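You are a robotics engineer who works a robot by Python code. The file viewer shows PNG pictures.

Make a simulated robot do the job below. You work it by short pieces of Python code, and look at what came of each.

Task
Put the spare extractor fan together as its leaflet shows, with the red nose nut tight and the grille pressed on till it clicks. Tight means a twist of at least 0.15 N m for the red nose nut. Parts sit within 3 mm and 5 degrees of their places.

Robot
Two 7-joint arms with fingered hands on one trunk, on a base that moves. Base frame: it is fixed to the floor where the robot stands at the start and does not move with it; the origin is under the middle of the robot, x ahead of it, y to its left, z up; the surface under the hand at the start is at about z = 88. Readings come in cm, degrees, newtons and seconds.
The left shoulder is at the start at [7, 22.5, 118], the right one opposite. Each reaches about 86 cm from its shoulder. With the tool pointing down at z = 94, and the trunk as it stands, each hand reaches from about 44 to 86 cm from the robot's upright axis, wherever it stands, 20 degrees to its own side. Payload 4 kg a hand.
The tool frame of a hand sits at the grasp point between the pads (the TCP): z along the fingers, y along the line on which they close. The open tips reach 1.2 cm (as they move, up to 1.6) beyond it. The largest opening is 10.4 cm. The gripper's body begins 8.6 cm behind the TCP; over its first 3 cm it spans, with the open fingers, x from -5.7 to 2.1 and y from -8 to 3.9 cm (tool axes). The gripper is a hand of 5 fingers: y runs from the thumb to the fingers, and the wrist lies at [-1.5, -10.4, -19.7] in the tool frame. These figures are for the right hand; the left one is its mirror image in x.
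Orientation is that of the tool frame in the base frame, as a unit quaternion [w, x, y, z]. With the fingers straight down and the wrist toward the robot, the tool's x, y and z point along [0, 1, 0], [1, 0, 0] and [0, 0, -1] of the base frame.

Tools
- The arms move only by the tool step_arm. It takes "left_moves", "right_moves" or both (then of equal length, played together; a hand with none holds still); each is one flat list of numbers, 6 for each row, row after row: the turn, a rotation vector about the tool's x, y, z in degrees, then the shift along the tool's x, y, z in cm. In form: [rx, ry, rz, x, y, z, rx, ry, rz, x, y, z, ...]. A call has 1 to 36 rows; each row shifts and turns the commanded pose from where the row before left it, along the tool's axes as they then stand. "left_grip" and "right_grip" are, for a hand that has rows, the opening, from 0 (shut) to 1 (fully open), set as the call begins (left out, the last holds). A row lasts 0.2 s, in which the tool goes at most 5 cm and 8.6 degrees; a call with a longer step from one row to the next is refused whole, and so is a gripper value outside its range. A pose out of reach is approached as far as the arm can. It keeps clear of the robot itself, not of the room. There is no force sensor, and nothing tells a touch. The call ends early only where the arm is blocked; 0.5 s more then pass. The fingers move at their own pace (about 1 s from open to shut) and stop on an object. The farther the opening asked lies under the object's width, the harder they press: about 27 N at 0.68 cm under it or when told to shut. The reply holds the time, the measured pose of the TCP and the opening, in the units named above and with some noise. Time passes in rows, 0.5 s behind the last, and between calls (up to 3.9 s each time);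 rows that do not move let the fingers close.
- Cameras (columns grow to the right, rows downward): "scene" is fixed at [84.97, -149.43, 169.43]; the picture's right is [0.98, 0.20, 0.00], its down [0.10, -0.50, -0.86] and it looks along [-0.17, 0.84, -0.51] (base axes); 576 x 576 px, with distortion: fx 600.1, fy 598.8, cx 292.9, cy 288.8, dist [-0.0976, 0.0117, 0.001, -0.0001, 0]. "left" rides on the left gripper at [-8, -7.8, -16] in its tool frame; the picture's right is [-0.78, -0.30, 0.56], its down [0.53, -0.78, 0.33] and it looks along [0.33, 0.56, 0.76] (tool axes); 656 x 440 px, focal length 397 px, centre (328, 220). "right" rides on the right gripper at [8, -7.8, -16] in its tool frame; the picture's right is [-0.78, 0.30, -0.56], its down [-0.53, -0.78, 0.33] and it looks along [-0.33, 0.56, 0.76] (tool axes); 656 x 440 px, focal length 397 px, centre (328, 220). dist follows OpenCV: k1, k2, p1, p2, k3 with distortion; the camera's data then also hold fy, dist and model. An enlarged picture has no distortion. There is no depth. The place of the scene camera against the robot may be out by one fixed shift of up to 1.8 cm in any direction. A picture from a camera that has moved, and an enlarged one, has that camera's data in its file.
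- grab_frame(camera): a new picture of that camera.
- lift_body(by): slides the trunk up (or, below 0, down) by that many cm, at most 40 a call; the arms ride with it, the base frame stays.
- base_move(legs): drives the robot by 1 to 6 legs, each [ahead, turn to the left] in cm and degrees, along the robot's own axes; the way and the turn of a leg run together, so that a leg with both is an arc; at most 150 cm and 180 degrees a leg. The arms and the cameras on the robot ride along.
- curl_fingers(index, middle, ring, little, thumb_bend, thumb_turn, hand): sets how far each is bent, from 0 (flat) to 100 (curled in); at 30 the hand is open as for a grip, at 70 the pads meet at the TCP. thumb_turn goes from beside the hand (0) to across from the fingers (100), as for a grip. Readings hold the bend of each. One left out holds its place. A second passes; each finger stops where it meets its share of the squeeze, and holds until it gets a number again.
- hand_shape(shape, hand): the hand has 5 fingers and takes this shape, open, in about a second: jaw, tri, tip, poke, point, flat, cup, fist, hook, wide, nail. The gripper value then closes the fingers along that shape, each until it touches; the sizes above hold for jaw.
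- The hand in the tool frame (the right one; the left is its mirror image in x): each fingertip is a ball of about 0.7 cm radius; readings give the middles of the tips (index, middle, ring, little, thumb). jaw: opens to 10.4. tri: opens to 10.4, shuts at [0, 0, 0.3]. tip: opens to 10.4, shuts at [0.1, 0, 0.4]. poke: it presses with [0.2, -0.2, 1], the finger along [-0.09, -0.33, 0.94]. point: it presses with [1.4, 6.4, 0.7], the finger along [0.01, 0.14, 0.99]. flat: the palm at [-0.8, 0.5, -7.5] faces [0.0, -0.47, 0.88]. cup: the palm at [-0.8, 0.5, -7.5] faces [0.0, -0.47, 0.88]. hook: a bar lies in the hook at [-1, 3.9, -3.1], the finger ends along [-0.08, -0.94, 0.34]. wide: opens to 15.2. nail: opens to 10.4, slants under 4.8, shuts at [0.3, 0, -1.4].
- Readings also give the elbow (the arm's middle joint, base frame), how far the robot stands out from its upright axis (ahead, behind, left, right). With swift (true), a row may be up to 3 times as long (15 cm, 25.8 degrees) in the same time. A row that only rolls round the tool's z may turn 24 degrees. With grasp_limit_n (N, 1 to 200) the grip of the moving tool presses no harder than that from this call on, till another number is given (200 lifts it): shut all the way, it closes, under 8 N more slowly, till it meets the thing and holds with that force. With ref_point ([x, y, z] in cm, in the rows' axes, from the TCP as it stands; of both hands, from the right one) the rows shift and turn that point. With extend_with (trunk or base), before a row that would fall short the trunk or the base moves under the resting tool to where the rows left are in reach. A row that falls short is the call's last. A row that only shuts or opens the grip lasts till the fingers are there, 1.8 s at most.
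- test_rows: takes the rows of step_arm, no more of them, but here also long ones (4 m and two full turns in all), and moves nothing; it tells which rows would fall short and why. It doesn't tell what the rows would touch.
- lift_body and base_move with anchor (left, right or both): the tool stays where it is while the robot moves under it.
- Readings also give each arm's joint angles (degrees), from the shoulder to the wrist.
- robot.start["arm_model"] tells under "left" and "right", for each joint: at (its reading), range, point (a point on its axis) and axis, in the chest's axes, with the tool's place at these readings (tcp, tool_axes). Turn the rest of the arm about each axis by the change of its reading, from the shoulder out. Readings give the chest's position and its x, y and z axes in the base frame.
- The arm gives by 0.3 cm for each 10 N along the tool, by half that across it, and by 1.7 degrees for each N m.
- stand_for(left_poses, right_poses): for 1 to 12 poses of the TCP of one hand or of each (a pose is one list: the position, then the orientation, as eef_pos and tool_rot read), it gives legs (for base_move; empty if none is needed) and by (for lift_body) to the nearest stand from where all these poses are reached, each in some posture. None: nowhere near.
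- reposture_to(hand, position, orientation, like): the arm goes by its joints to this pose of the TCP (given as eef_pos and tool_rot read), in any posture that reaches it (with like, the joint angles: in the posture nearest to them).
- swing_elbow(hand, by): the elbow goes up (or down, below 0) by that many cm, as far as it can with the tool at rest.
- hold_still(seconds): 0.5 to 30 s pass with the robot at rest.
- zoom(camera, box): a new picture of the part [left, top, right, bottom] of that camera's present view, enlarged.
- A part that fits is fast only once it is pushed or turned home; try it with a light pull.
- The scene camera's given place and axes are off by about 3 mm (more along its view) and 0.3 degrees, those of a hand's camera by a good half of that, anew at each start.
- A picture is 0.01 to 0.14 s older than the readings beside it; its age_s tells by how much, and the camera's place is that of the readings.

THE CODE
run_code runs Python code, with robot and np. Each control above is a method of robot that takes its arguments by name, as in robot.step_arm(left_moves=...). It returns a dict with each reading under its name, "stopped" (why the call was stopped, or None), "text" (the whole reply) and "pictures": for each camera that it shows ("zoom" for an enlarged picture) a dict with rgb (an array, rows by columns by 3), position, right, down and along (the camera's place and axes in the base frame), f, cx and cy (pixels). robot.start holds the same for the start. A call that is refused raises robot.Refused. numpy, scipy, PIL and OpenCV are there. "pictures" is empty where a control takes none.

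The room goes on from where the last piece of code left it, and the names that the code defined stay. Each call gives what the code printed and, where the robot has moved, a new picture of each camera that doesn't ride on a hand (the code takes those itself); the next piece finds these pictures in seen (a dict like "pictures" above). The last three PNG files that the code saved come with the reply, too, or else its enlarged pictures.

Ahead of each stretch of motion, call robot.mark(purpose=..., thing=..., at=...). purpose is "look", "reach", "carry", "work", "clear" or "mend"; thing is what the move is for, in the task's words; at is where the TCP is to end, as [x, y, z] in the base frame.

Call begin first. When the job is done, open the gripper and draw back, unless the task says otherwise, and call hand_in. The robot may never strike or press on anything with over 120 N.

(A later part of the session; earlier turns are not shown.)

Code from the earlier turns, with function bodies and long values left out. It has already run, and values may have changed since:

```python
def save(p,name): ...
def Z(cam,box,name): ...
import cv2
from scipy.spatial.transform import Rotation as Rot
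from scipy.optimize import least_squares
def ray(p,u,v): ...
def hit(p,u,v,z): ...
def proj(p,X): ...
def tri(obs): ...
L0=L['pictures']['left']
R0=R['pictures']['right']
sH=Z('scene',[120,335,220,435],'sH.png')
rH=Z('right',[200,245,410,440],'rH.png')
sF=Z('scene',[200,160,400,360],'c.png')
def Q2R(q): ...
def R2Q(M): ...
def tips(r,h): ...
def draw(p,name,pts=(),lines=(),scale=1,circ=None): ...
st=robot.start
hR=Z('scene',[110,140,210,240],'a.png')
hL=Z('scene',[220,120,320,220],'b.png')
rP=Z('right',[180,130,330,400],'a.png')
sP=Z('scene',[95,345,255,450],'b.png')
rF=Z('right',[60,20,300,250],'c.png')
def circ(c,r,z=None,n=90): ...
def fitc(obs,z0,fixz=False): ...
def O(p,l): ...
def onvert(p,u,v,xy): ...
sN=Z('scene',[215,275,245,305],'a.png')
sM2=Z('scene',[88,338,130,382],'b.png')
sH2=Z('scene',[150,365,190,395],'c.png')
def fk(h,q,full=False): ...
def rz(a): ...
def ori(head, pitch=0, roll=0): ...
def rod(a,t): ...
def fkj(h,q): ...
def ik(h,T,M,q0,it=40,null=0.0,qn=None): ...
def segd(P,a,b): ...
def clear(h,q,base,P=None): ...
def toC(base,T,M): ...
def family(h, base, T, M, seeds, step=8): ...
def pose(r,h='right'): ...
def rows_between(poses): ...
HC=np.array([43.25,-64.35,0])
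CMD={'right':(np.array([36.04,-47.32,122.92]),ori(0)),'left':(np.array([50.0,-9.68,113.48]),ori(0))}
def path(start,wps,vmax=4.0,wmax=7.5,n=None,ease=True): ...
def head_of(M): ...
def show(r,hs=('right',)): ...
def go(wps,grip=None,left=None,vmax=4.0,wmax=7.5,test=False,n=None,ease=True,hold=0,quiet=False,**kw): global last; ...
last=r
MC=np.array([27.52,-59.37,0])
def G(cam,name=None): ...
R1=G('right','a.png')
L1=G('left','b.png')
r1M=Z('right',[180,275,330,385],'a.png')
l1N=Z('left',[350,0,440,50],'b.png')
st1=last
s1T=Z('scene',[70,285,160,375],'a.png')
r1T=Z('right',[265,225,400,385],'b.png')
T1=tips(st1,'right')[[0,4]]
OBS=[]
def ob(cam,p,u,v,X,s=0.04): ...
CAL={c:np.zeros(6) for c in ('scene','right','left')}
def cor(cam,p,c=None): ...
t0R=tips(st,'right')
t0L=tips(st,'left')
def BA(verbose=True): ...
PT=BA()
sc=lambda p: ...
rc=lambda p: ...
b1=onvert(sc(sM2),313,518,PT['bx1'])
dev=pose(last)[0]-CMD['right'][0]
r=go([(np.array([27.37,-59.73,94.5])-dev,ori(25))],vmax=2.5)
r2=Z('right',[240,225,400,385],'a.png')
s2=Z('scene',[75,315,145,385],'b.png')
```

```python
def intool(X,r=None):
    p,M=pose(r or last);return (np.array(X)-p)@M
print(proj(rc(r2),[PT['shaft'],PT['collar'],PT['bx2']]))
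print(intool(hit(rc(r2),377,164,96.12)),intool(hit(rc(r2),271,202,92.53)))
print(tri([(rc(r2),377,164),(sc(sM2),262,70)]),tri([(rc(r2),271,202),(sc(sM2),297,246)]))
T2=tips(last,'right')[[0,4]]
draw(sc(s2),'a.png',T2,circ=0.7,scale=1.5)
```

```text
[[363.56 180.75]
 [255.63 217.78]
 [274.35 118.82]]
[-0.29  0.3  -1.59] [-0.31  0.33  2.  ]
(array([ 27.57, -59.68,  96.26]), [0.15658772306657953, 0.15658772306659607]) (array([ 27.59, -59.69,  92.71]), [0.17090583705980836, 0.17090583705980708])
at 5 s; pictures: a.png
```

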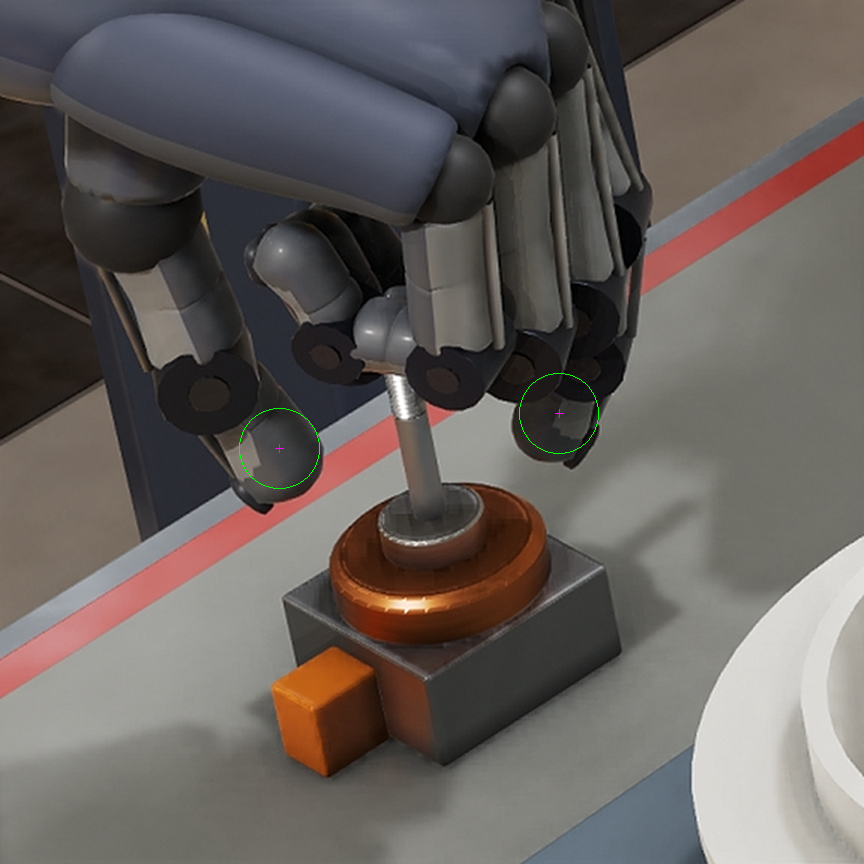

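```python
r2b=Z('right',[240,225,400,385],'a.png');s2b=Z('scene',[75,315,145,385],'b.png')
print(r2['position'],r2b['position'],r2['age_s'],r2b['age_s'],R1['position'])
print(np.round(r2['along'],4).tolist(),np.round(r2b['along'],4).tolist(),np.round(R1['along'],4).tolist(),np.round(r1M['along'],4).tolist())
def shift(a,b,box):
    f=lambda p:np.asarray(p['rgb'],np.float32).mean(2)[box[1]:box[3],box[0]:box[2]]
    return cv2.phaseCorrelate(f(a),f(b),cv2.createHanningWindow((box[2]-box[0],box[3]-box[1]),cv2.CV_32F))
print(shift(r2,r2b,[80,100,300,260]),shift(s2,s2b,[50,50,450,280]))
print(last['text'])
for rr_ in (st,st1,last):
    t,m=fk('right',rr_['right_joint angles']);print(np.array(rr_['chest position'])+np.array(rr_['chest axes']).T@t,rr_['right_eef_pos'],rr_['chest position'],rr_['chest axes'],rr_['robot x, y, heading'])
```

```text
[ 17.21 -55.54 110.45] [ 17.21 -55.54 110.45] 0.121 0.121 [ 16.88 -55.47 117.95]
[0.6431, -0.0697, -0.7627] [0.6431, -0.0697, -0.7627] [0.6421, -0.0677, -0.7636] [0.6421, -0.0677, -0.7636]
((0.5022164006994672, 0.004098615240167192), 0.9950280967288547) ((-0.013799953500551965, 0.009518177541792738), 0.9624019861221313)
time: 5.1
left_eef_pos: [30.05, 23.98, 114.11]
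left_tool_rot: [0.0, 0.966, 0.258, -0.001]
left_opening: 10.34
left_shape: jaw
left_bend: [30.0, 30.0, 30.0, 30.0, 30.0, 97.0]
left_fingertips: [[-0.69, 5.85, 0.35], [1.14, 5.87, 0.37], [2.85, 5.96, -0.01], [4.29, 5.71, -1.91], [-0.01, -5.92, 0.22]]
left_joint angles: [86.1, 88.4, -45.5, 136.7, 124.5, -79.7, -3.7]
left_elbow: [9.35, 55.34, 118.97]
right_eef_pos: [27.41, -59.49, 94.53]
right_tool_rot: [0.0, 0.537, 0.844, 0.0]
right_opening: 3.11
right_shape: tip
right_bend: [57.0, 93.0, 95.0, 96.0, 58.0, 100.0]
right_fingertips: [[0.09, 2.34, 0.4], [-0.89, -0.41, -4.72], [-2.45, -0.7, -5.65], [-3.61, -0.79, -6.27], [0.04, -2.39, 0.3]]
right_joint angles: [85.1, 122.1, -94.2, 99.4, 122.6, -58.8, -59.0]
right_elbow: [-8.69, -51.26, 118.93]
right joints allow a turn about the tool's z of: [40.0, -110.0]
trunk travel left (down, up): [-67.5, 26.5]
robot x, y, heading: [0.05, 0.13, 0.3]
stands out: [37.5, 27.0, 62.3, 71.3]
chest position: [-0.01, -0.09, 117.72]
chest axes: [[1.0, 0.0, 0.0], [0.0, 1.0, 0.0001], [0.0, -0.0001, 1.0]]
[ 36.   -47.28 122.95] [36.06, -47.31, 122.9] [0.05, 0.01, 118.04] [[1.0, 0.0, -0.0002], [0.0, 1.0, 0.0002], [0.0002, -0.0002, 1.0]] [0.05, 0.13, 0.3]
[ 27.37 -59.5  102.06] [27.39, -59.58, 102.03] [-0.04, -0.08, 117.72] [[1.0, 0.0, 0.0002], [0.0, 1.0, 0.0001], [-0.0002, -0.0001, 1.0]] [0.05, 0.13, 0.3]
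[ 27.42 -59.58  94.58] [27.41, -59.49, 94.53] [-0.01, -0.09, 117.72] [[1.0, 0.0, 0.0], [0.0, 1.0, 0.0001], [0.0, -0.0001, 1.0]] [0.05, 0.13, 0.3]
at 5 s; pictures: a.png, b.png
```

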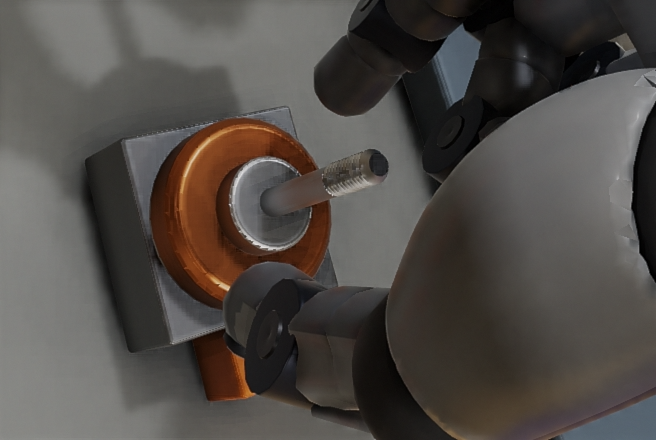

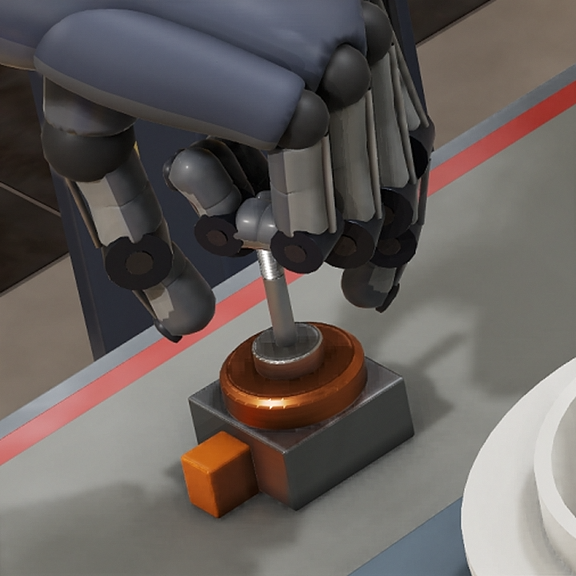

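```python
st2=last
def axes(p):
    A=np.array([p['right'],p['down'],p['along']],float).T;uu,_,vv=np.linalg.svd(A);return uu@vv
Ms=[]
for p,rr_ in ((R0,st),(R1,st1),(r2,st2)):
    t,M=pose(rr_);print((p['position']-t)@M,np.round(M.T@axes(p),4).tolist());Ms.append(M.T@axes(p))
MNT=(np.array([8,-7.8,-16.]),Rot.from_matrix(Ms).mean().as_matrix())
STA={0:(pose(st)[0],ori(0),pose(st)),1:(MC+[0,0,102],ori(25),pose(st1)),2:(CMD['right'][0],ori(25),pose(st2))}
def camat(p,T,M,c=None):
    c=CAL['right'] if c is None else c
    q=dict(p);A=MNT[1]@Rot.from_rotvec(np.radians(c[3:])).as_matrix()
    q['position']=T+M@(MNT[0]+c[:3]);q['right'],q['down'],q['along']=(M@A).T;return q
OB=[] # cam, station, pic,u,v,X (name | ('tool',xyz) | xyz), sigma
def ob(cam,k,p,u,v,X,s=0.04): OB.append((cam,k,p,u,v,X,s))
ft=lambda r,i:('tool',np.array(r['right_fingertips'][i]))
ob('scene',0,hR,144/1.5,555/1.5,ft(st,4),0.12);ob('scene',0,hR,531/1.5,576/1.5,ft(st,3),0.12);ob('scene',0,hR,572/1.5,631/1.5,ft(st,2),0.12)
ob('scene',0,hL,216/1.5,572/1.5,t0L[4],0.15);ob('scene',0,hL,591/1.5,610/1.5,t0L[0],0.15)
ob('scene',1,s1T,568/2,440/2,ft(st1,0),0.07);ob('scene',1,s1T,272/2,472/2,ft(st1,4),0.12)
ob('scene',2,s2,551/1.5,424/1.5,ft(st2,0),0.07);ob('scene',2,s2,276/1.5,456/1.5,ft(st2,4),0.12)
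ob('right',1,r1T,627/2,165/2,ft(st1,0),0.05);ob('right',1,r1T,472/2,618/2,ft(st1,4),0.12)
for n,l in dict(plFL=[('right',0,rP,414,201),('scene',0,sP,529,227)],plNL=[('right',0,rP,244,355),('scene',0,sP,281,110),('right',1,R1,271,172)],
  lfB=[('right',0,rF,388,272),('scene',0,sF,243,511),('right',1,R1,344,31)],lfF=[('right',0,rF,146,415),('scene',0,sF,55,441),('right',1,R1,194,4)],
  lfTR=[('right',0,rF,515,50),('scene',0,sF,190,200)]).items():
    for c,k,p,u,v in l: ob(c,k,p,u,v,n,0.12)
for n,l in dict(shaft=[('right',1,r1M,378,152),('scene',0,sM2,262,70),('right',2,r2,377,164)],collar=[('right',1,r1M,283,185),('scene',0,sM2,297,246),('right',2,r2,271,202)],bx1=[('right',1,r1M,376,277),('scene',0,sM2,296,423)],bx2=[('right',1,r1M,324,64),('scene',0,sM2,486,304),('right',2,r2,288,106)],bx3=[('right',1,r1M,167,345),('scene',0,sM2,139,336),('right',2,r2,170,343)],bx4=[('right',1,r1M,117,111),('right',2,r2,123,139)]).items():
    for c,k,p,u,v in l: ob(c,k,p,u,v,n,0.03)
SP={}
def BA(verbose=True):
    names=sorted({o[5] for o in OB if isinstance(o[5],str)});ks=sorted({o[1] for o in OB})
    def cam0(o): return cor('scene',o[2]) if o[0]=='scene' else camat(o[2],*STA[o[1]][:2])
    X0=[tri([(cam0(o),o[3],o[4]) for o in OB if isinstance(o[5],str) and o[5]==n])[0] for n in names]
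    nk=len(ks);o0=12+6*nk
    def sp(x,k):
        d=x[12+6*ks.index(k):][:6];return STA[k][0]+d[:3],Rot.from_rotvec(np.radians(d[3:])).as_matrix()@STA[k][1]
    def f(x):
        r=[x[:6]/[1,1,1.1,.3,.3,.3],x[6:12]/[.2,.2,.2,.2,.2,.2]];P={k:sp(x,k) for k in ks}
        for k in ks:
            r+=[x[12+6*ks.index(k):][:6]/[.08,.08,.08,.15,.15,.15],(P[k][0]-STA[k][2][0])/0.1]
        for c,k,p,u,v,X,s in OB:
            q=cor('scene',p,x[:6]) if c=='scene' else camat(p,*P[k],x[6:12])
            if isinstance(X,str): j=names.index(X);X=x[o0+3*j:o0+3+3*j]
            elif isinstance(X,tuple): X=P[k][0]+P[k][1]@X[1]
            r.append((proj(q,X)[0]-[u,v])*np.dot(X-q['position'],q['along'])/q['f']/s)
        return np.concatenate(r)
    s=least_squares(f,np.r_[CAL['scene'],CAL['right'],np.zeros(6*nk),np.ravel(X0)],loss='soft_l1',f_scale=2)
    CAL['scene']=s.x[:6];CAL['right']=s.x[6:12]
    for k in ks: SP[k]=sp(s.x,k)
    PT={n:s.x[o0+3*j:o0+3+3*j] for j,n in enumerate(names)}
    if verbose:
        print(CAL);print(PT);print(s.x[12:o0].reshape(-1,6))
        for o,e in zip(OB,s.fun[12+9*nk:].reshape(-1,2)):
            if np.abs(e*o[6]).max()>0.08: print(o[0],o[1],o[5],e*o[6])
    return PT
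CAL['right']=np.zeros(6)
PT=BA()
print('shaft in tool',(PT['shaft']-SP[2][0])@SP[2][1],(PT['collar']-SP[2][0])@SP[2][1])
```

```text
[  7.94  -7.89 -15.93] [[-0.7767, -0.5341, -0.334], [0.2953, -0.777, 0.5559], [-0.5564, 0.3332, 0.7612]]
[  8.18  -7.78 -15.92] [[-0.7772, -0.5336, -0.3334], [0.2972, -0.7784, 0.553], [-0.5546, 0.3307, 0.7636]]
[  7.9   -7.57 -15.92] [[-0.7766, -0.5331, -0.3356], [0.2957, -0.7789, 0.553], [-0.5562, 0.3302, 0.7626]]
{'scene': array([ 0.5 ,  0.24, -0.76, -0.03, -0.12, -0.11]), 'right': array([-0.02, -0.05, -0.11,  0.18,  0.01,  0.02]), 'left': array([-0.17,  0.14, -0.03, -0.04, -0.38, -0.06])}
{'bx1': array([ 28.47, -62.05,  91.09]), 'bx2': array([ 30.11, -58.51,  91.07]), 'bx3': array([ 24.91, -60.43,  91.06]), 'bx4': array([ 26.51, -56.87,  91.19]), 'collar': array([ 27.49, -59.47,  92.59]), 'lfB': array([ 61.25, -40.81,  89.51]), 'lfF': array([ 43.41, -34.01,  89.43]), 'lfTR': array([ 57.19, -39.35, 115.87]), 'plFL': array([ 56.41, -59.27,  90.74]), 'plNL': array([ 38.19, -51.46,  90.65]), 'shaft': array([ 27.48, -59.48,  96.13])}
[[ 0.01 -0.01 -0.02  0.   -0.07  0.04]
 [-0.07 -0.02  0.04  0.05 -0.04 -0.  ]
 [-0.04 -0.02  0.02  0.    0.03  0.  ]]
scene 0 ('tool', array([ 0.  , -5.9 ,  0.16])) [ 0.01 -0.12]
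scene 2 ('tool', array([ 0.04, -2.39,  0.3 ])) [-0.11  0.05]
right 1 ('tool', array([ 0.04, -2.39,  0.3 ])) [-0.01  0.11]
shaft in tool [ 0.04  0.05 -1.64] [0.05 0.06 1.91]
at 5 s; pictures: none, as the robot has not moved
```

```python
def grip(g,limit=None,rows=1):
    global last
    kw={} if limit is None else dict(grasp_limit_n=limit)
    r=robot.step_arm(right_moves=[0.]*6*rows,right_grip=g,**kw);last=r;show(r);return r
def hc(p): return camat(p,*CMD['right'])
r=grip(0.0,20)
r3=Z('right',[240,225,400,385],'a.png');s3=Z('scene',[75,315,145,385],'b.png')
```

```text
t 7.0 stopped None
right [ 27.4  -59.45  94.56] head 25.07 zaxis [-0.002, -0.003, -1.0] dev [-0.1   0.07  0.09] [-0.19  0.12  0.07] open 0.01
  q [85.1, 122.2, -94.2, 99.5, 122.6, -58.8, -59.0] elbow [-8.69, -51.26, 118.93]
  tips [[0.24, 0.43, 0.42], [-0.98, -0.39, -4.87], [-2.47, -0.73, -5.82], [-3.61, -0.82, -6.37], [-0.11, -0.58, 0.15]] bend [70.0, 94.0, 97.0, 98.0, 70.0, 100.0]
at 7 s; pictures: scene, a.png, b.png
```

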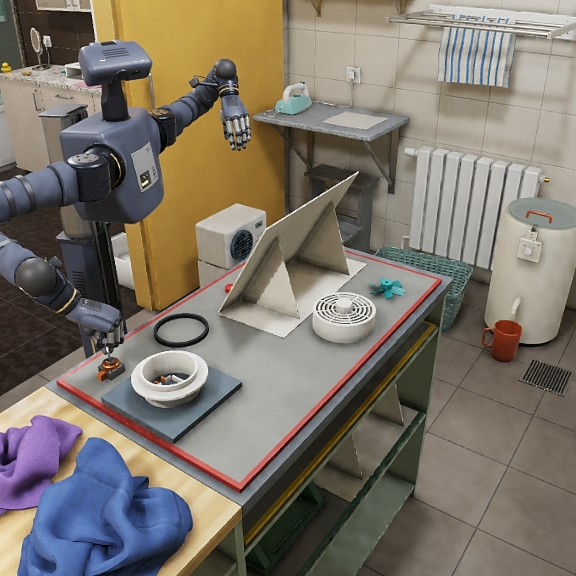

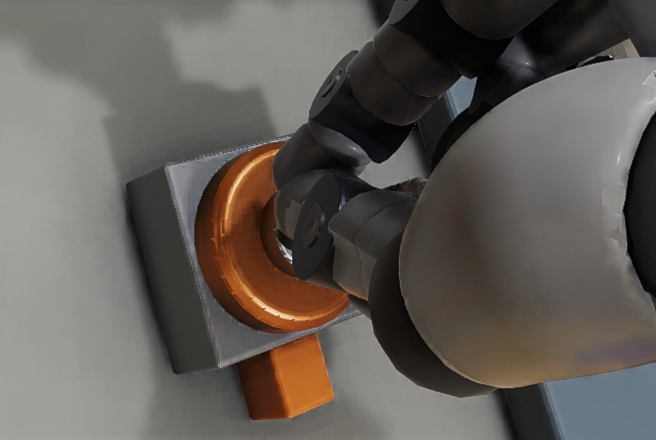

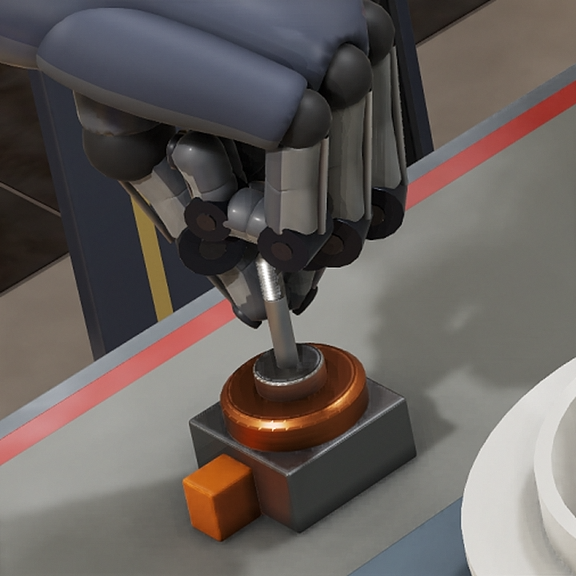

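```python
ZT=89.2
q=camat(r3,*SP[2])
B=np.array([hit(q,u,v,91.1) for u,v in [(166,165),(218,368)]]);print(B,np.degrees(np.arctan2(*(B[0]-B[1])[1::-1])))
Bs=np.array([hit(sc(s3),u,v,91.1) for u,v in [(189,418),(289,470),(406,398)]]);print(Bs,(Bs[0]+Bs[2])/2,np.degrees(np.arctan2(*(Bs[2]-Bs[1])[1::-1])),np.degrees(np.arctan2(*(Bs[1]-Bs[0])[1::-1])))
print('collar',hit(sc(s3),288,364,92.59))
m=sc(sM2);c=PT['shaft']
print('old: table',onvert(m,313,518,PT['bx1']))
# disc band heights along its near side
d=(np.array(m['position'])-c)[:2];d/=np.linalg.norm(d);e=c[:2]+1.8*d
for v in (335,352,386): print(onvert(m,305,v,e))
```

```text
[[ 26.96 -57.8   91.1 ]
 [ 25.34 -61.41  91.1 ]] 65.75436099449024
[[ 25.36 -61.28  91.1 ]
 [ 28.92 -62.74  91.1 ]
 [ 30.58 -59.34  91.1 ]] [ 27.97 -60.31  91.1 ] 64.06745669241124 -22.32670059677004
collar [ 27.97 -60.35  92.59]
old: table [ 28.46 -62.06  89.14]
[ 28.33 -61.07  92.11]
[ 28.29 -61.1   91.78]
[ 28.2  -61.15  91.11]
at 7 s; pictures: none, as the robot has not moved
```

```python
MC=np.array([27.95,-60.35,0])
wp=[([27.55,-59.6,96.5],ori(30)),(MC+[0,0,99.0],ori(65.5))]
go(wp,test=True);go(wp+[(MC+[0,0,91.95],ori(65.5)),(MC+[0,0,104],ori(50)),(HC+[0,0,104],ori(-23)),(HC+[0,0,93.6],ori(-23))],test=True)
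robot.mark(purpose='mend',thing='motor',at=[27.95,-60.35,91.95])
r=go(wp,grip=0.56)
r=robot.curl_fingers(middle=5,ring=5,little=5,hand='right');last=r;show(r)
r4=G('right','a.png');s4=Z('scene',[60,290,170,400],'b.png')
```

```text
7 every row is in reach
right fingertips at the last pose, as now bent (base frame): [[27.8, -59.9, 98.6], [28.5, -61.1, 103.9], [29.8, -62.0, 104.8], [30.8, -62.6, 105.4], [27.7, -60.9, 98.8]]
26 every row is in reach
right fingertips at the last pose, as now bent (base frame): [[43.6, -64.4, 93.2], [42.5, -65.1, 98.5], [41.6, -66.4, 99.4], [41.0, -67.4, 100.0], [42.6, -64.3, 93.4]]
t 8.7 stopped None
right [ 27.96 -60.39  99.05] head 65.40 zaxis [0.002, 0.002, -1.0] dev [ 0.01 -0.04  0.05] [ 0.09 -0.14 -0.1 ] open 5.71
  q [86.5, 108.8, -86.4, 81.3, 128.1, -92.1, -92.2] elbow [-1.54, -54.55, 118.43]
  tips [[0.04, 3.55, 0.44], [-0.94, -0.46, -4.67], [-2.48, -0.68, -5.58], [-3.63, -0.74, -6.2], [0.04, -3.65, 0.31]] bend [47.0, 93.0, 95.0, 96.0, 49.0, 100.0]
t 10.0 stopped None
right [ 27.93 -60.39  99.05] head 65.29 zaxis [0.002, -0.0, -1.0] dev [-0.02 -0.04  0.05] [-0.02 -0.11 -0.21] open 5.89
  q [86.5, 108.8, -86.3, 81.3, 128.1, -92.0, -92.0] elbow [-1.54, -54.55, 118.43]
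  tips [[0.13, 3.71, 0.32], [-1.03, 0.57, -2.63], [-2.75, -0.1, -3.51], [-3.91, -0.3, -4.42], [0.04, -3.65, 0.31]] bend [47.0, 80.0, 83.0, 84.0, 48.0, 100.0]
at 10 s; pictures: scene, a.png, b.png
```

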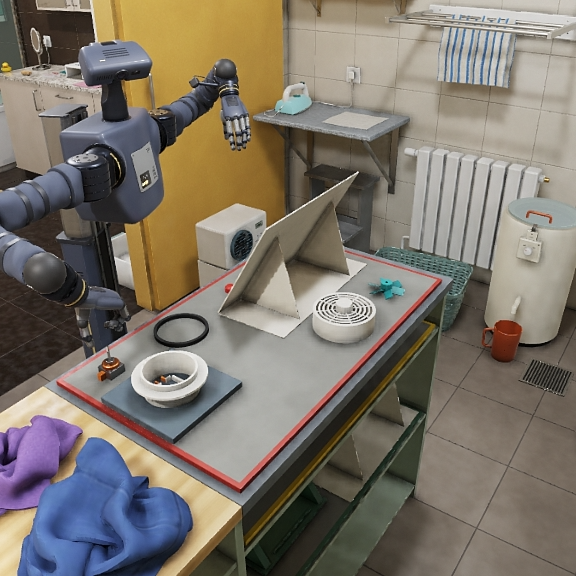

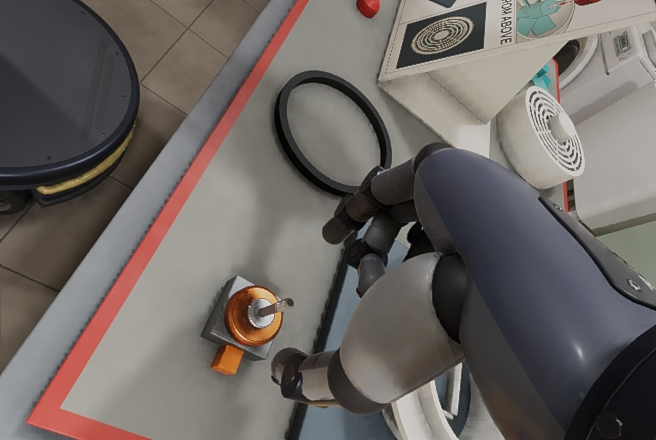

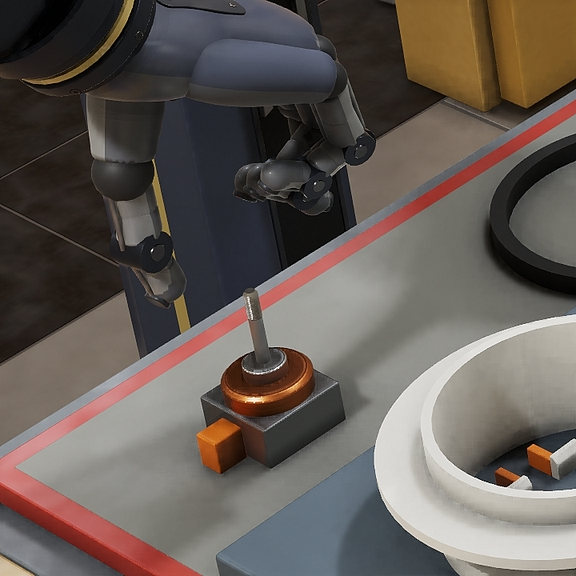

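```python
print(last['text'])
r=robot.hold_still(seconds=0.5);last=r;show(r)
s4=Z('scene',[70,280,150,360],'b.png')
```

```text
time: 10.0
left_eef_pos: [30.06, 23.98, 114.1]
left_tool_rot: [-0.001, 0.966, 0.258, -0.001]
left_opening: 10.34
left_shape: jaw
left_bend: [30.0, 30.0, 30.0, 30.0, 30.0, 97.0]
left_fingertips: [[-0.69, 5.85, 0.35], [1.14, 5.87, 0.37], [2.85, 5.96, -0.01], [4.29, 5.71, -1.91], [-0.01, -5.92, 0.22]]
left_joint angles: [86.1, 88.4, -45.5, 136.7, 124.5, -79.8, -3.7]
left_elbow: [9.35, 55.34, 118.97]
right_eef_pos: [27.93, -60.39, 99.05]
right_tool_rot: [0.001, 0.214, 0.977, 0.0]
right_opening: 5.89
right_shape: fingers
right_bend: [47.0, 80.0, 83.0, 84.0, 48.0, 100.0]
right_fingertips: [[0.13, 3.71, 0.32], [-1.03, 0.57, -2.63], [-2.75, -0.1, -3.51], [-3.91, -0.3, -4.42], [0.04, -3.65, 0.31]]
right_joint angles: [86.5, 108.8, -86.3, 81.3, 128.1, -92.0, -92.0]
right_elbow: [-1.54, -54.55, 118.43]
trunk travel left (down, up): [-67.5, 26.5]
robot x, y, heading: [0.05, 0.13, 0.3]
stands out: [37.5, 27.0, 62.3, 76.7]
chest position: [-0.0, -0.08, 117.72]
chest axes: [[1.0, 0.0, -0.0001], [0.0, 1.0, 0.0001], [0.0001, -0.0001, 1.0]]
t 10.5 stopped None
right [ 27.93 -60.39  99.05] head 65.29 zaxis [0.002, -0.0, -1.0] dev [-0.02 -0.04  0.05] [-0.02 -0.11 -0.21] open 5.87
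  q [86.5, 108.8, -86.3, 81.3, 128.1, -92.0, -92.0] elbow [-1.54, -54.55, 118.43]
  tips [[0.15, 3.71, 0.37], [-1.01, 1.54, -1.59], [-2.68, 0.75, -2.51], [-3.87, 0.46, -3.55], [0.04, -3.65, 0.31]] bend [47.0, 73.0, 77.0, 78.0, 48.0, 100.0]
at 10 s; pictures: scene, b.png
```

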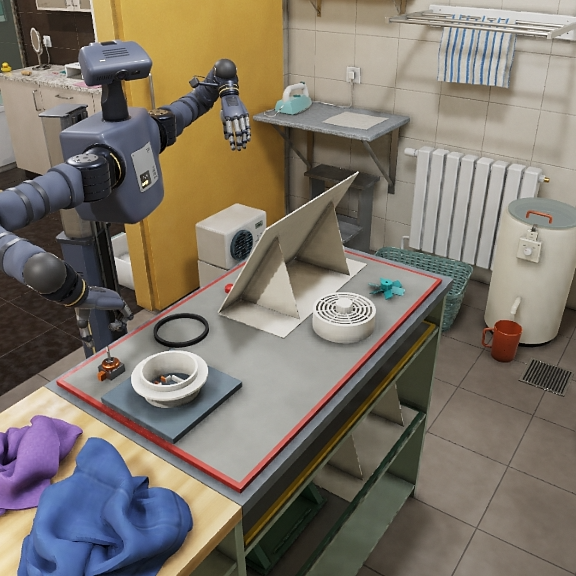

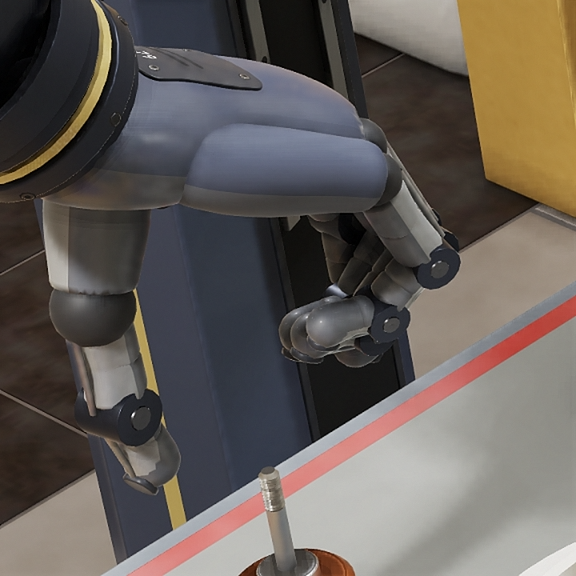

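```python
r=robot.hold_still(seconds=4.5);last=r;show(r)
s4=Z('scene',[70,280,170,380],'b.png');r4=Z('right',[170,200,400,400],'a.png')
q=hc(r4)
def box(c,yaw,z,h=1.95):
    return np.array([np.r_[c[:2],z]+rz(yaw)@np.array([a*h,b*h,0]) for a,b in [(1,1),(1,-1),(-1,-1),(-1,1),(1,1)]])
draw(q,'a.png',[MC+[0,0,96.13],MC+[0,0,92.59]],[box(MC,65.5,91.1),circ(MC,1.8,91.8)],scale=1.5)
```

```text
t 15.0 stopped None
right [ 27.93 -60.39  99.05] head 65.29 zaxis [0.002, -0.0, -1.0] dev [-0.02 -0.04  0.05] [-0.02 -0.11 -0.21] open 5.85
  q [86.5, 108.8, -86.3, 81.3, 128.1, -92.0, -92.0] elbow [-1.54, -54.55, 118.43]
  tips [[0.03, 3.65, 0.35], [-1.1, 9.68, -1.16], [-3.13, 8.67, -1.47], [-4.92, 6.83, -2.95], [0.04, -3.65, 0.31]] bend [47.0, 7.0, 9.0, 15.0, 40.0, 99.0]
at 15 s; pictures: scene, b.png, a.png
```

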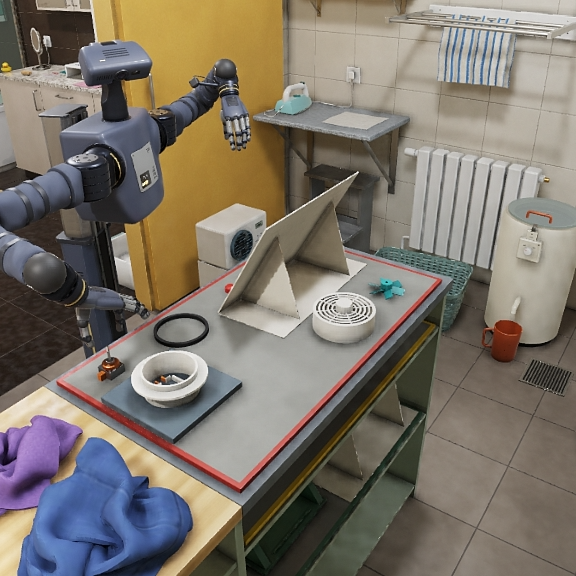

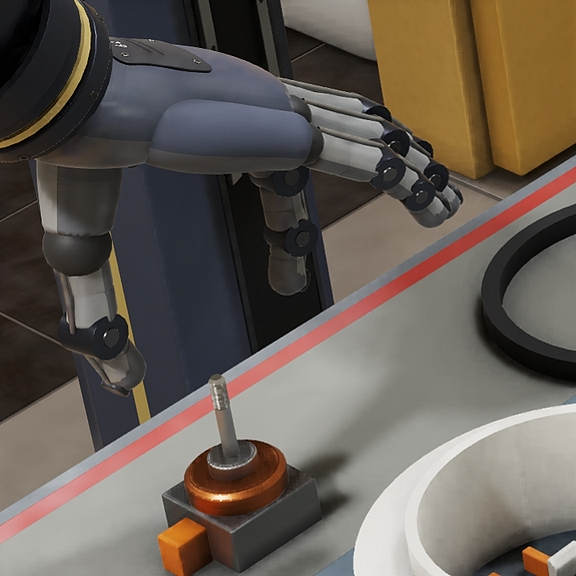

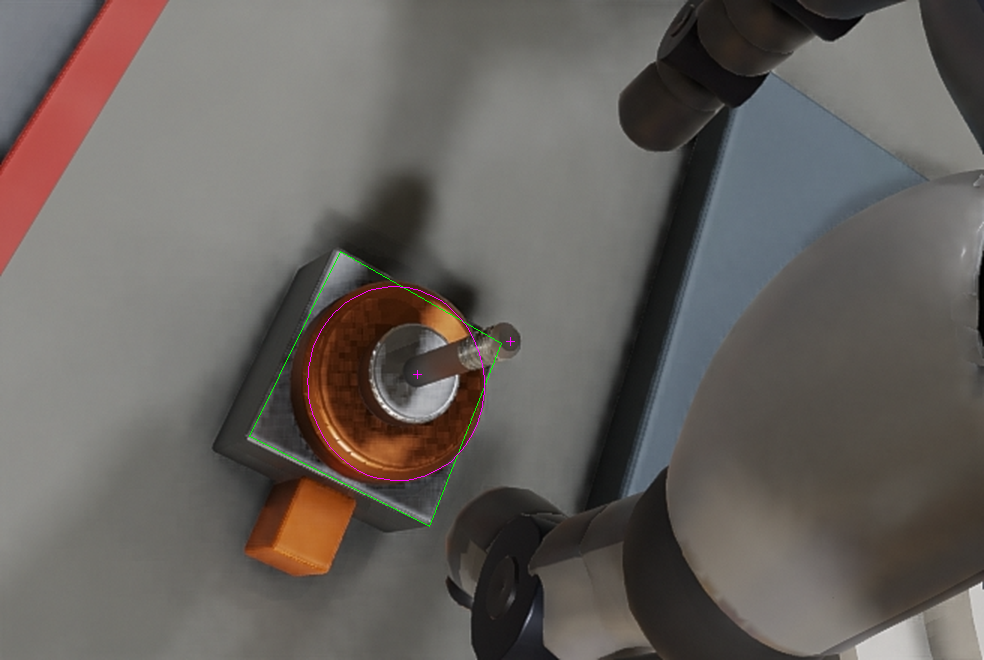

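```python
r=go([(MC+[-0.03,0.0,91.95],ori(65.5))],vmax=2.5)
r5=Z('right',[200,180,430,400],'a.png');s5=Z('scene',[75,325,145,395],'b.png')
draw(sc(s5),'b.png',tips(last,'right')[[0,4]],[circ(MC,1.8,91.6)],circ=0.7,scale=1.5)
```

```text
t 16.3 stopped None
right [ 27.8  -60.49  91.87] head 65.29 zaxis [0.002, -0.0, -1.0] dev [-0.12 -0.14 -0.08] [-0.02 -0.11 -0.21] open 5.85
  q [84.5, 107.6, -97.8, 80.2, 131.3, -81.9, -100.2] elbow [-1.02, -54.41, 118.28]
  tips [[0.03, 3.65, 0.35], [-1.13, 9.94, -1.28], [-3.1, 9.15, -1.78], [-5.19, 7.29, -3.34], [0.04, -3.65, 0.31]] bend [47.0, 5.0, 5.0, 6.0, 37.0, 100.0]
at 16 s; pictures: scene, a.png, b.png
```

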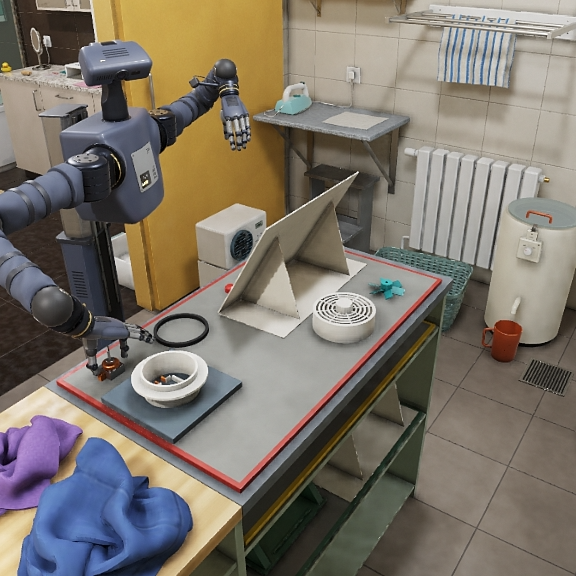

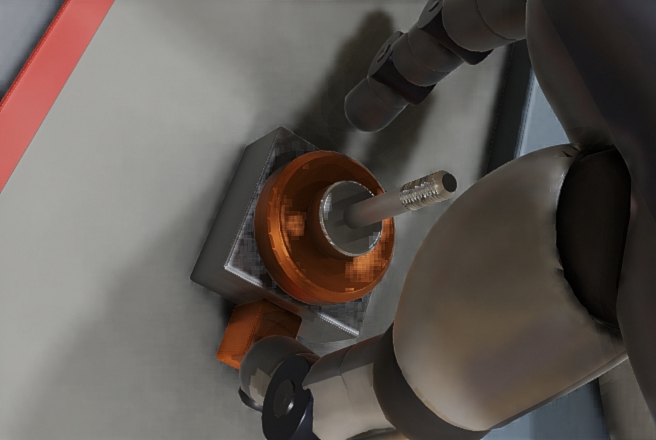

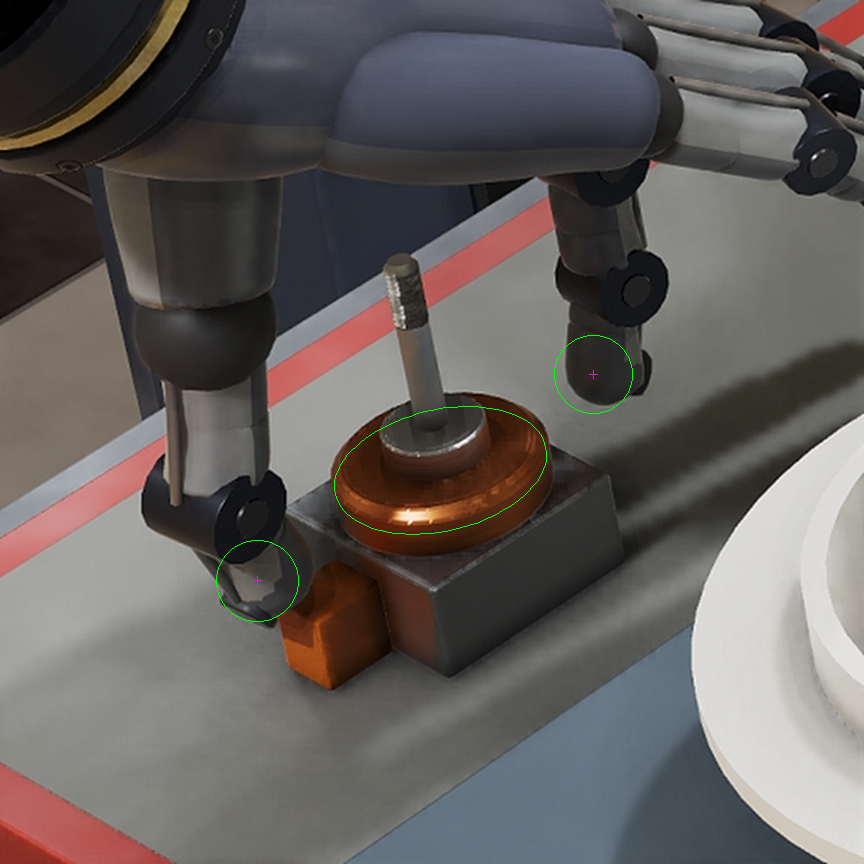

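```python
r=robot.curl_fingers(index=70,thumb_bend=70,hand='right');last=r;show(r)
r5=Z('right',[200,180,430,400],'a.png');s5=Z('scene',[75,325,145,395],'b.png')
```

```text
t 17.6 stopped None
right [ 27.73 -60.45  92.05] head 65.29 zaxis [0.003, 0.003, -1.0] dev [-0.19 -0.1   0.1 ] [ 0.2  -0.16 -0.21] open 4.12
  q [84.6, 107.6, -97.7, 80.1, 131.5, -82.1, -100.2] elbow [-1.02, -54.41, 118.28]
  tips [[1.33, 4.02, 0.72], [-1.13, 9.94, -1.28], [-3.1, 9.15, -1.78], [-5.19, 7.29, -3.34], [-0.74, -1.31, 0.43]] bend [42.0, 5.0, 5.0, 6.0, 82.0, 100.0]
at 18 s; pictures: scene, a.png, b.png
```

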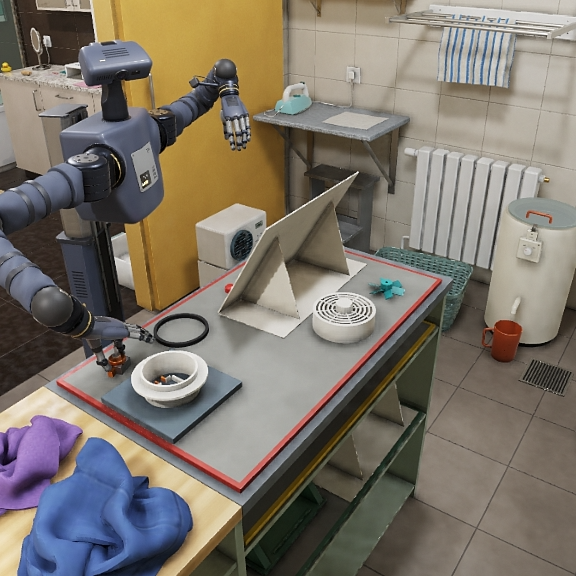

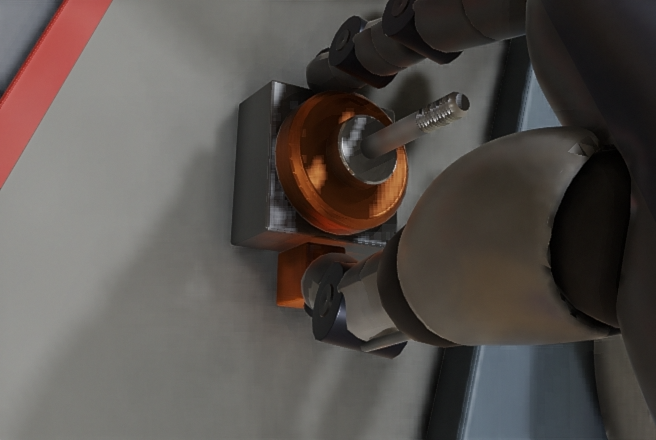

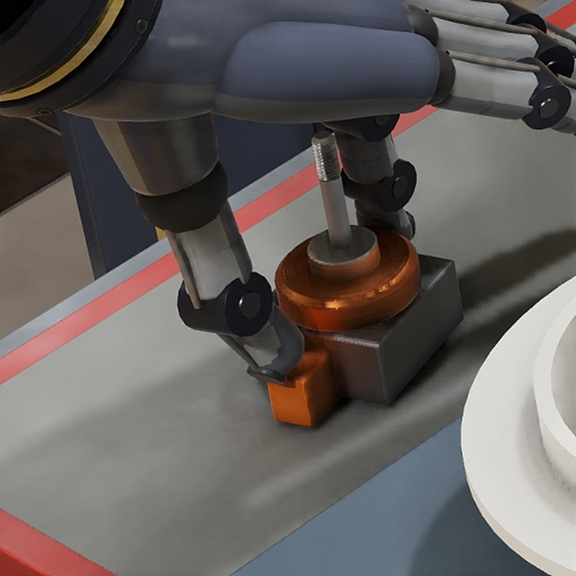

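```python
r5=Z('right',[250,200,390,350],'a.png');s5=Z('scene',[92,338,137,383],'b.png')
```

```text
at 18 s; pictures: a.png, b.png
```

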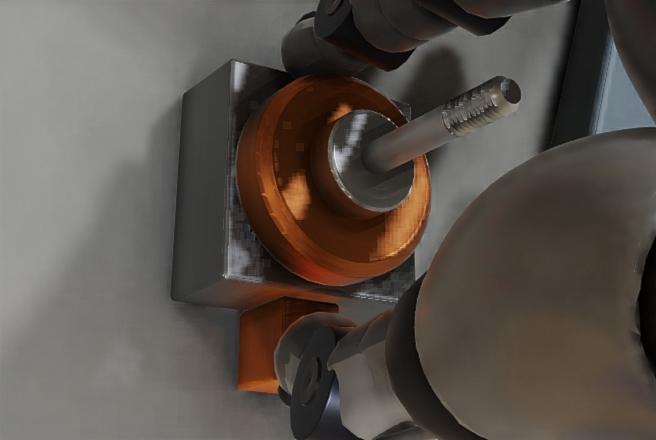

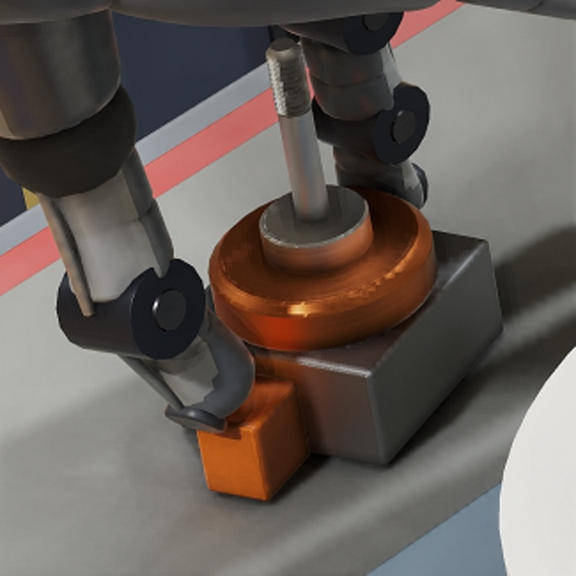

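```python
# motor frame: origin bottom centre, x toward tab's opposite (forward), y left
h=1.95;H1=1.95
MP=dict(top=(0,0,6.98),collar=(0,0,3.44),tFL=(h,h,H1),tFR=(h,-h,H1),tBL=(-h,h,H1),tBR=(-h,-h,H1),bFL=(h,h,0),bFR=(h,-h,0),bBL=(-h,h,0),bBR=(-h,-h,0))
def fitpose(obs,x0,model=MP):
    def f(x):
        M=Rot.from_rotvec(x[3:]).as_matrix();r=[]
        for q,n,u,v in obs:
            X=x[:3]+M@np.array(model[n]);r.append((proj(q,X)[0]-[u,v])*np.dot(X-q['position'],q['along'])/q['f'])
        return np.concatenate(r)
    s=least_squares(f,x0);M=Rot.from_rotvec(s.x[3:]).as_matrix()
    print('pos',s.x[:3],'yaw %.1f'%np.degrees(np.arctan2(M[1,0],M[0,0])),'axis',np.round(M[:,2],3).tolist(),'res',np.abs(s.fun).max().round(3));return s.x[:3],M
q=hc(r5);m=sc(s5)
o1=[(q,'top',511,91),(q,'collar',375,159),(q,'tFL',233,59),(q,'tBL',224,277),(q,'bFL',182,94),(q,'bBL',170,298)]
o2=[(m,'top',283,45),(m,'collar',314,214),(m,'tBR',370,375),(m,'tFR',487,240),(m,'bBR',386,466),(m,'bFR',503,329)]
x0=np.r_[28,-59,89.3,0,0,1.5]
fitpose(o1,x0);fitpose(o2,x0);mp,mM=fitpose(o1+o2,x0)
T,M=CMD['right'];tp=T+np.array(last['right_fingertips'])[[0,4]]@M.T
print('tips in motor frame',(tp-mp)@mM)
```

```text
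pos [ 28.45 -58.58  89.28] yaw 86.2 axis [0.008, 0.014, 1.0] res 0.037
pos [ 28.92 -59.05  89.58] yaw 85.3 axis [0.004, 0.006, 1.0] res 0.022
pos [ 28.56 -58.52  89.11] yaw 86.0 axis [0.007, 0.013, 1.0] res 0.054
tips in motor frame [[ 2.33  0.36  2.15]
 [-3.39  0.29  2.37]]
at 18 s; pictures: none, as the robot has not moved
```

```python
def onx(p,u,v,TM,x):
    o,d=ray(p,u,v);T,M=TM;o=(o-T)@M;d=d@M;return o+d*(x-o[0])/d[0]
a=sc(hR)
for n,u,v,x in [('little PIP',413,457,-5.1),('little DIP',470,527,-5.05),('ring PIP',513,460,-3.65),('ring DIP',555,571,-3.6),('mid PIP',590,438,-2.0),('mid DIP',620,568,-1.9),('little MCP',327,303,-4.2),('ring MCP',398,275,-2.7),('mid MCP',462,247,-1.1),('thumb IP',143,478,-0.95),('thumb MCP',173,335,0)]:
    print('open',n,onx(a,u/1.5,v/1.5,SP[0],x))
a=sc(s1T)
for n,u,v,x in [('little PIP',448,368,-4.9),('little DIP',322,343,-4.5),('ring PIP',528,362,-3.5),('index DIP',600,370,-0.6),('thumb IP',199,399,-0.95),('thumb MCP',115,195,0),('little MCP',460,145,-4.2),('ring MCP',522,82,-2.7)]:
    print('tip3',n,onx(a,u/2,v/2,SP[1],x))
a=sc(s3)
for n,u,v,x in [('little PIP',279,250,-4.9),('ring PIP',333,246,-3.5),('mid PIP',380,216,-1.9)]:
    print('tip0',n,onx(a,u,v,SP[2],x))
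print('px per cm',hR['f']*1.5/np.dot(SP[0][0]-hR['position'],hR['along']),s1T['f']*2/np.dot(SP[1][0]-s1T['position'],s1T['along']))
# pocket
m=sc(sH2);ZP=90.7
for n,(u,v) in dict(a=(245,333),b=(312,289),c=(316,283),d=(412,330),oa=(160,290),ob=(222,322)).items(): print(n,hit(m,u,v,ZP))
print(onvert(m,240,298,hit(m,245,333,ZP)),onvert(m,233,266,hit(m,232,328,ZP)),onvert(m,155,246,hit(m,160,290,ZP)))
print('rim',fitc(O(sc(sH),[(131,210),(300,99),(437,178),(250,286)])+O(camat(rH,*SP[0]),[(365,138),(304,230),(328,160)]),96))
print('rim out',fitc(O(sc(sH),[(119,212),(300,93),(451,178),(250,295),(180,122),(400,256)])+O(camat(rH,*SP[0]),[(365,130),(296,230),(320,156)]),96))
```

```text
open little PIP [-5.1   3.64 -4.94]
open little DIP [-5.05  4.77 -3.35]
open ring PIP [-3.65  5.35 -4.43]
open ring DIP [-3.6   6.03 -1.81]
open mid PIP [-2.    6.53 -4.41]
open mid DIP [-1.9   6.88 -1.25]
open little MCP [-4.2   1.64 -8.02]
open ring MCP [-2.7   2.7  -8.21]
open mid MCP [-1.1   3.57 -8.36]
open thumb IP [-0.95 -5.14 -2.1 ]
open thumb MCP [ 0.   -4.34 -5.31]
tip3 little PIP [-4.9   1.3  -4.38]
tip3 little DIP [-4.5  -0.51 -4.86]
tip3 ring PIP [-3.5   2.32 -3.44]
tip3 index DIP [-0.6   3.05 -1.32]
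tip3 thumb IP [-0.95 -3.04 -1.92]
tip3 thumb MCP [ 0.   -3.78 -5.28]
tip3 little MCP [-4.2   2.01 -7.9 ]
tip3 ring MCP [-2.7   2.91 -8.01]
tip0 little PIP [-4.9   0.97 -4.47]
tip0 ring PIP [-3.5   2.09 -3.41]
tip0 mid PIP [-1.9   3.17 -3.03]
px per cm 42.77456382378518 62.04834594706654
a [ 41.64 -62.92  90.7 ]
b [ 42.21 -61.81  90.7 ]
c [ 42.22 -61.67  90.7 ]
d [ 43.95 -62.38  90.7 ]
oa [ 40.08 -62.27  90.7 ]
ob [ 41.22 -62.76  90.7 ]
[ 41.64 -62.92  91.34] [ 41.53 -62.79  91.81] [ 40.1  -62.26  91.51]
rim (array([ 43.44, -64.58,   5.2 ,  96.21]), np.float64(0.08903335289256464))
rim out (array([ 43.43, -64.58,   5.67,  96.21]), np.float64(0.17193498177185607))
at 18 s; pictures: none, as the robot has not moved
```

```python
MC=np.array([28.5,-58.6,0])
go([(CMD['right'][0]+[0,0,5.5],ori(65.5)),(MC+[0,0,99.0],ori(-4)),(MC+[0,0,92.05],ori(-4)),(MC+[0,0,102],ori(-15)),(HC+[0,0,102],ori(-113)),(HC+[0,0,93.6],ori(-113))],test=True)
robot.mark(purpose='mend',thing='motor',at=[28.5,-58.6,92.05])
r=robot.curl_fingers(index=36,thumb_bend=33,hand='right');last=r;show(r)
r5=Z('right',[200,180,430,400],'a.png');s5=Z('scene',[85,330,145,390],'b.png')
```

```text
36 every row is in reach
right fingertips at the last pose, as now bent (base frame): [[42.8, -68.5, 92.9], [38.3, -73.0, 94.9], [36.6, -71.6, 95.4], [35.5, -69.0, 96.9], [43.0, -62.9, 93.2]]
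t 18.9 stopped None
right [ 27.79 -60.56  92.03] head 65.40 zaxis [0.002, -0.002, -1.0] dev [-0.13 -0.21  0.08] [-0.14 -0.09 -0.1 ] open 9.44
  q [84.5, 107.6, -97.8, 80.2, 131.3, -81.9, -100.2] elbow [-1.02, -54.41, 118.28]
  tips [[0.56, 5.21, 0.36], [-1.13, 9.94, -1.28], [-3.1, 9.15, -1.78], [-5.19, 7.29, -3.34], [-0.96, -5.45, 0.12]] bend [35.0, 5.0, 5.0, 6.0, 33.0, 100.0]
at 19 s; pictures: scene, a.png, b.png
```

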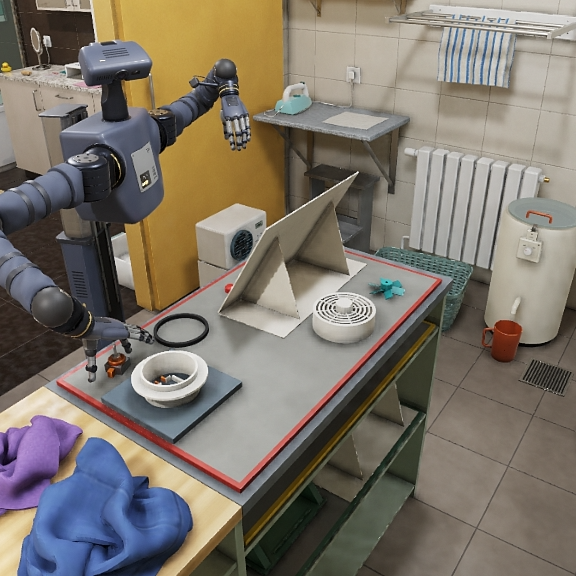

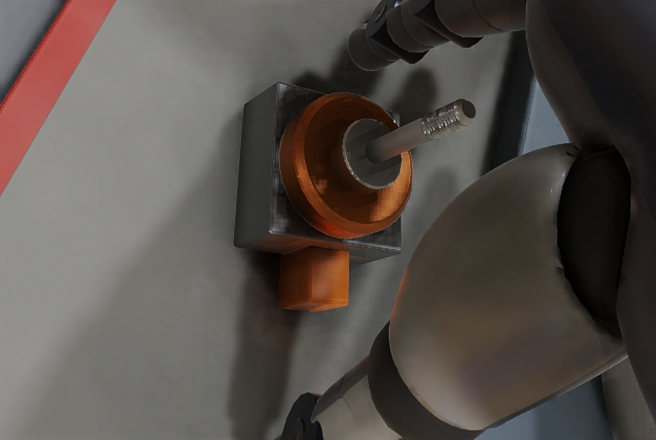

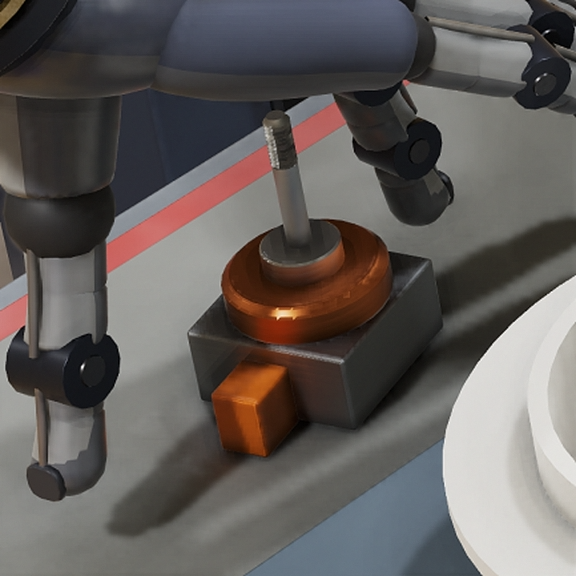

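```python
q=hc(r5);m=sc(s5)
mp,mM=fitpose([(q,'top',468,110),(q,'collar',375,152),(q,'tFL',277,82),(q,'tBL',270,233),(q,'bBL',234,245),(m,'top',276,118),(m,'collar',301,243),(m,'tBR',342,361),(m,'tFR',432,260),(m,'bBR',354,430),(m,'tBL',188,330)],np.r_[28,-59,89.3,0,0,1.5])
MC=np.r_[mp[:2],0];myaw=np.degrees(np.arctan2(mM[1,0],mM[0,0]))
r=go([(MC*0.5+CMD['right'][0]*[.5,.5,0]+[0,0,98.5],ori(60))],ease=False,quiet=True)
r=go([(MC+[0,0,99.0],ori(myaw-90))],grip=0.48,wmax=8.3,grasp_limit_n=8)
r6=Z('right',[170,200,400,400],'a.png');s6=Z('scene',[70,290,170,390],'b.png')
draw(hc(r6),'a.png',[MC+[0,0,96.13],MC+[0,0,92.59]],[box(MC,myaw,91.1),circ(MC,1.8,91.8)],scale=1.5)
```

```text
pos [ 28.61 -58.65  89.16] yaw 84.8 axis [0.006, -0.002, 1.0] res 0.089
t 22.2 stopped None
right [ 28.59 -58.61  99.  ] head -5.11 zaxis [0.003, -0.003, -1.0] dev [-0.02  0.04  0.  ] [-0.17 -0.15  0.08] open 5.01
  q [73.7, 128.6, -83.1, 114.0, 104.9, -44.0, -13.4] elbow [-10.99, -49.7, 123.71]
  tips [[-0.02, 3.23, 0.42], [-0.94, -0.36, -4.66], [-2.4, -0.7, -5.62], [-3.61, -0.76, -6.2], [0.01, -3.39, 0.24]] bend [51.0, 93.0, 95.0, 96.0, 51.0, 100.0]
at 22 s; pictures: scene, b.png, a.png
```

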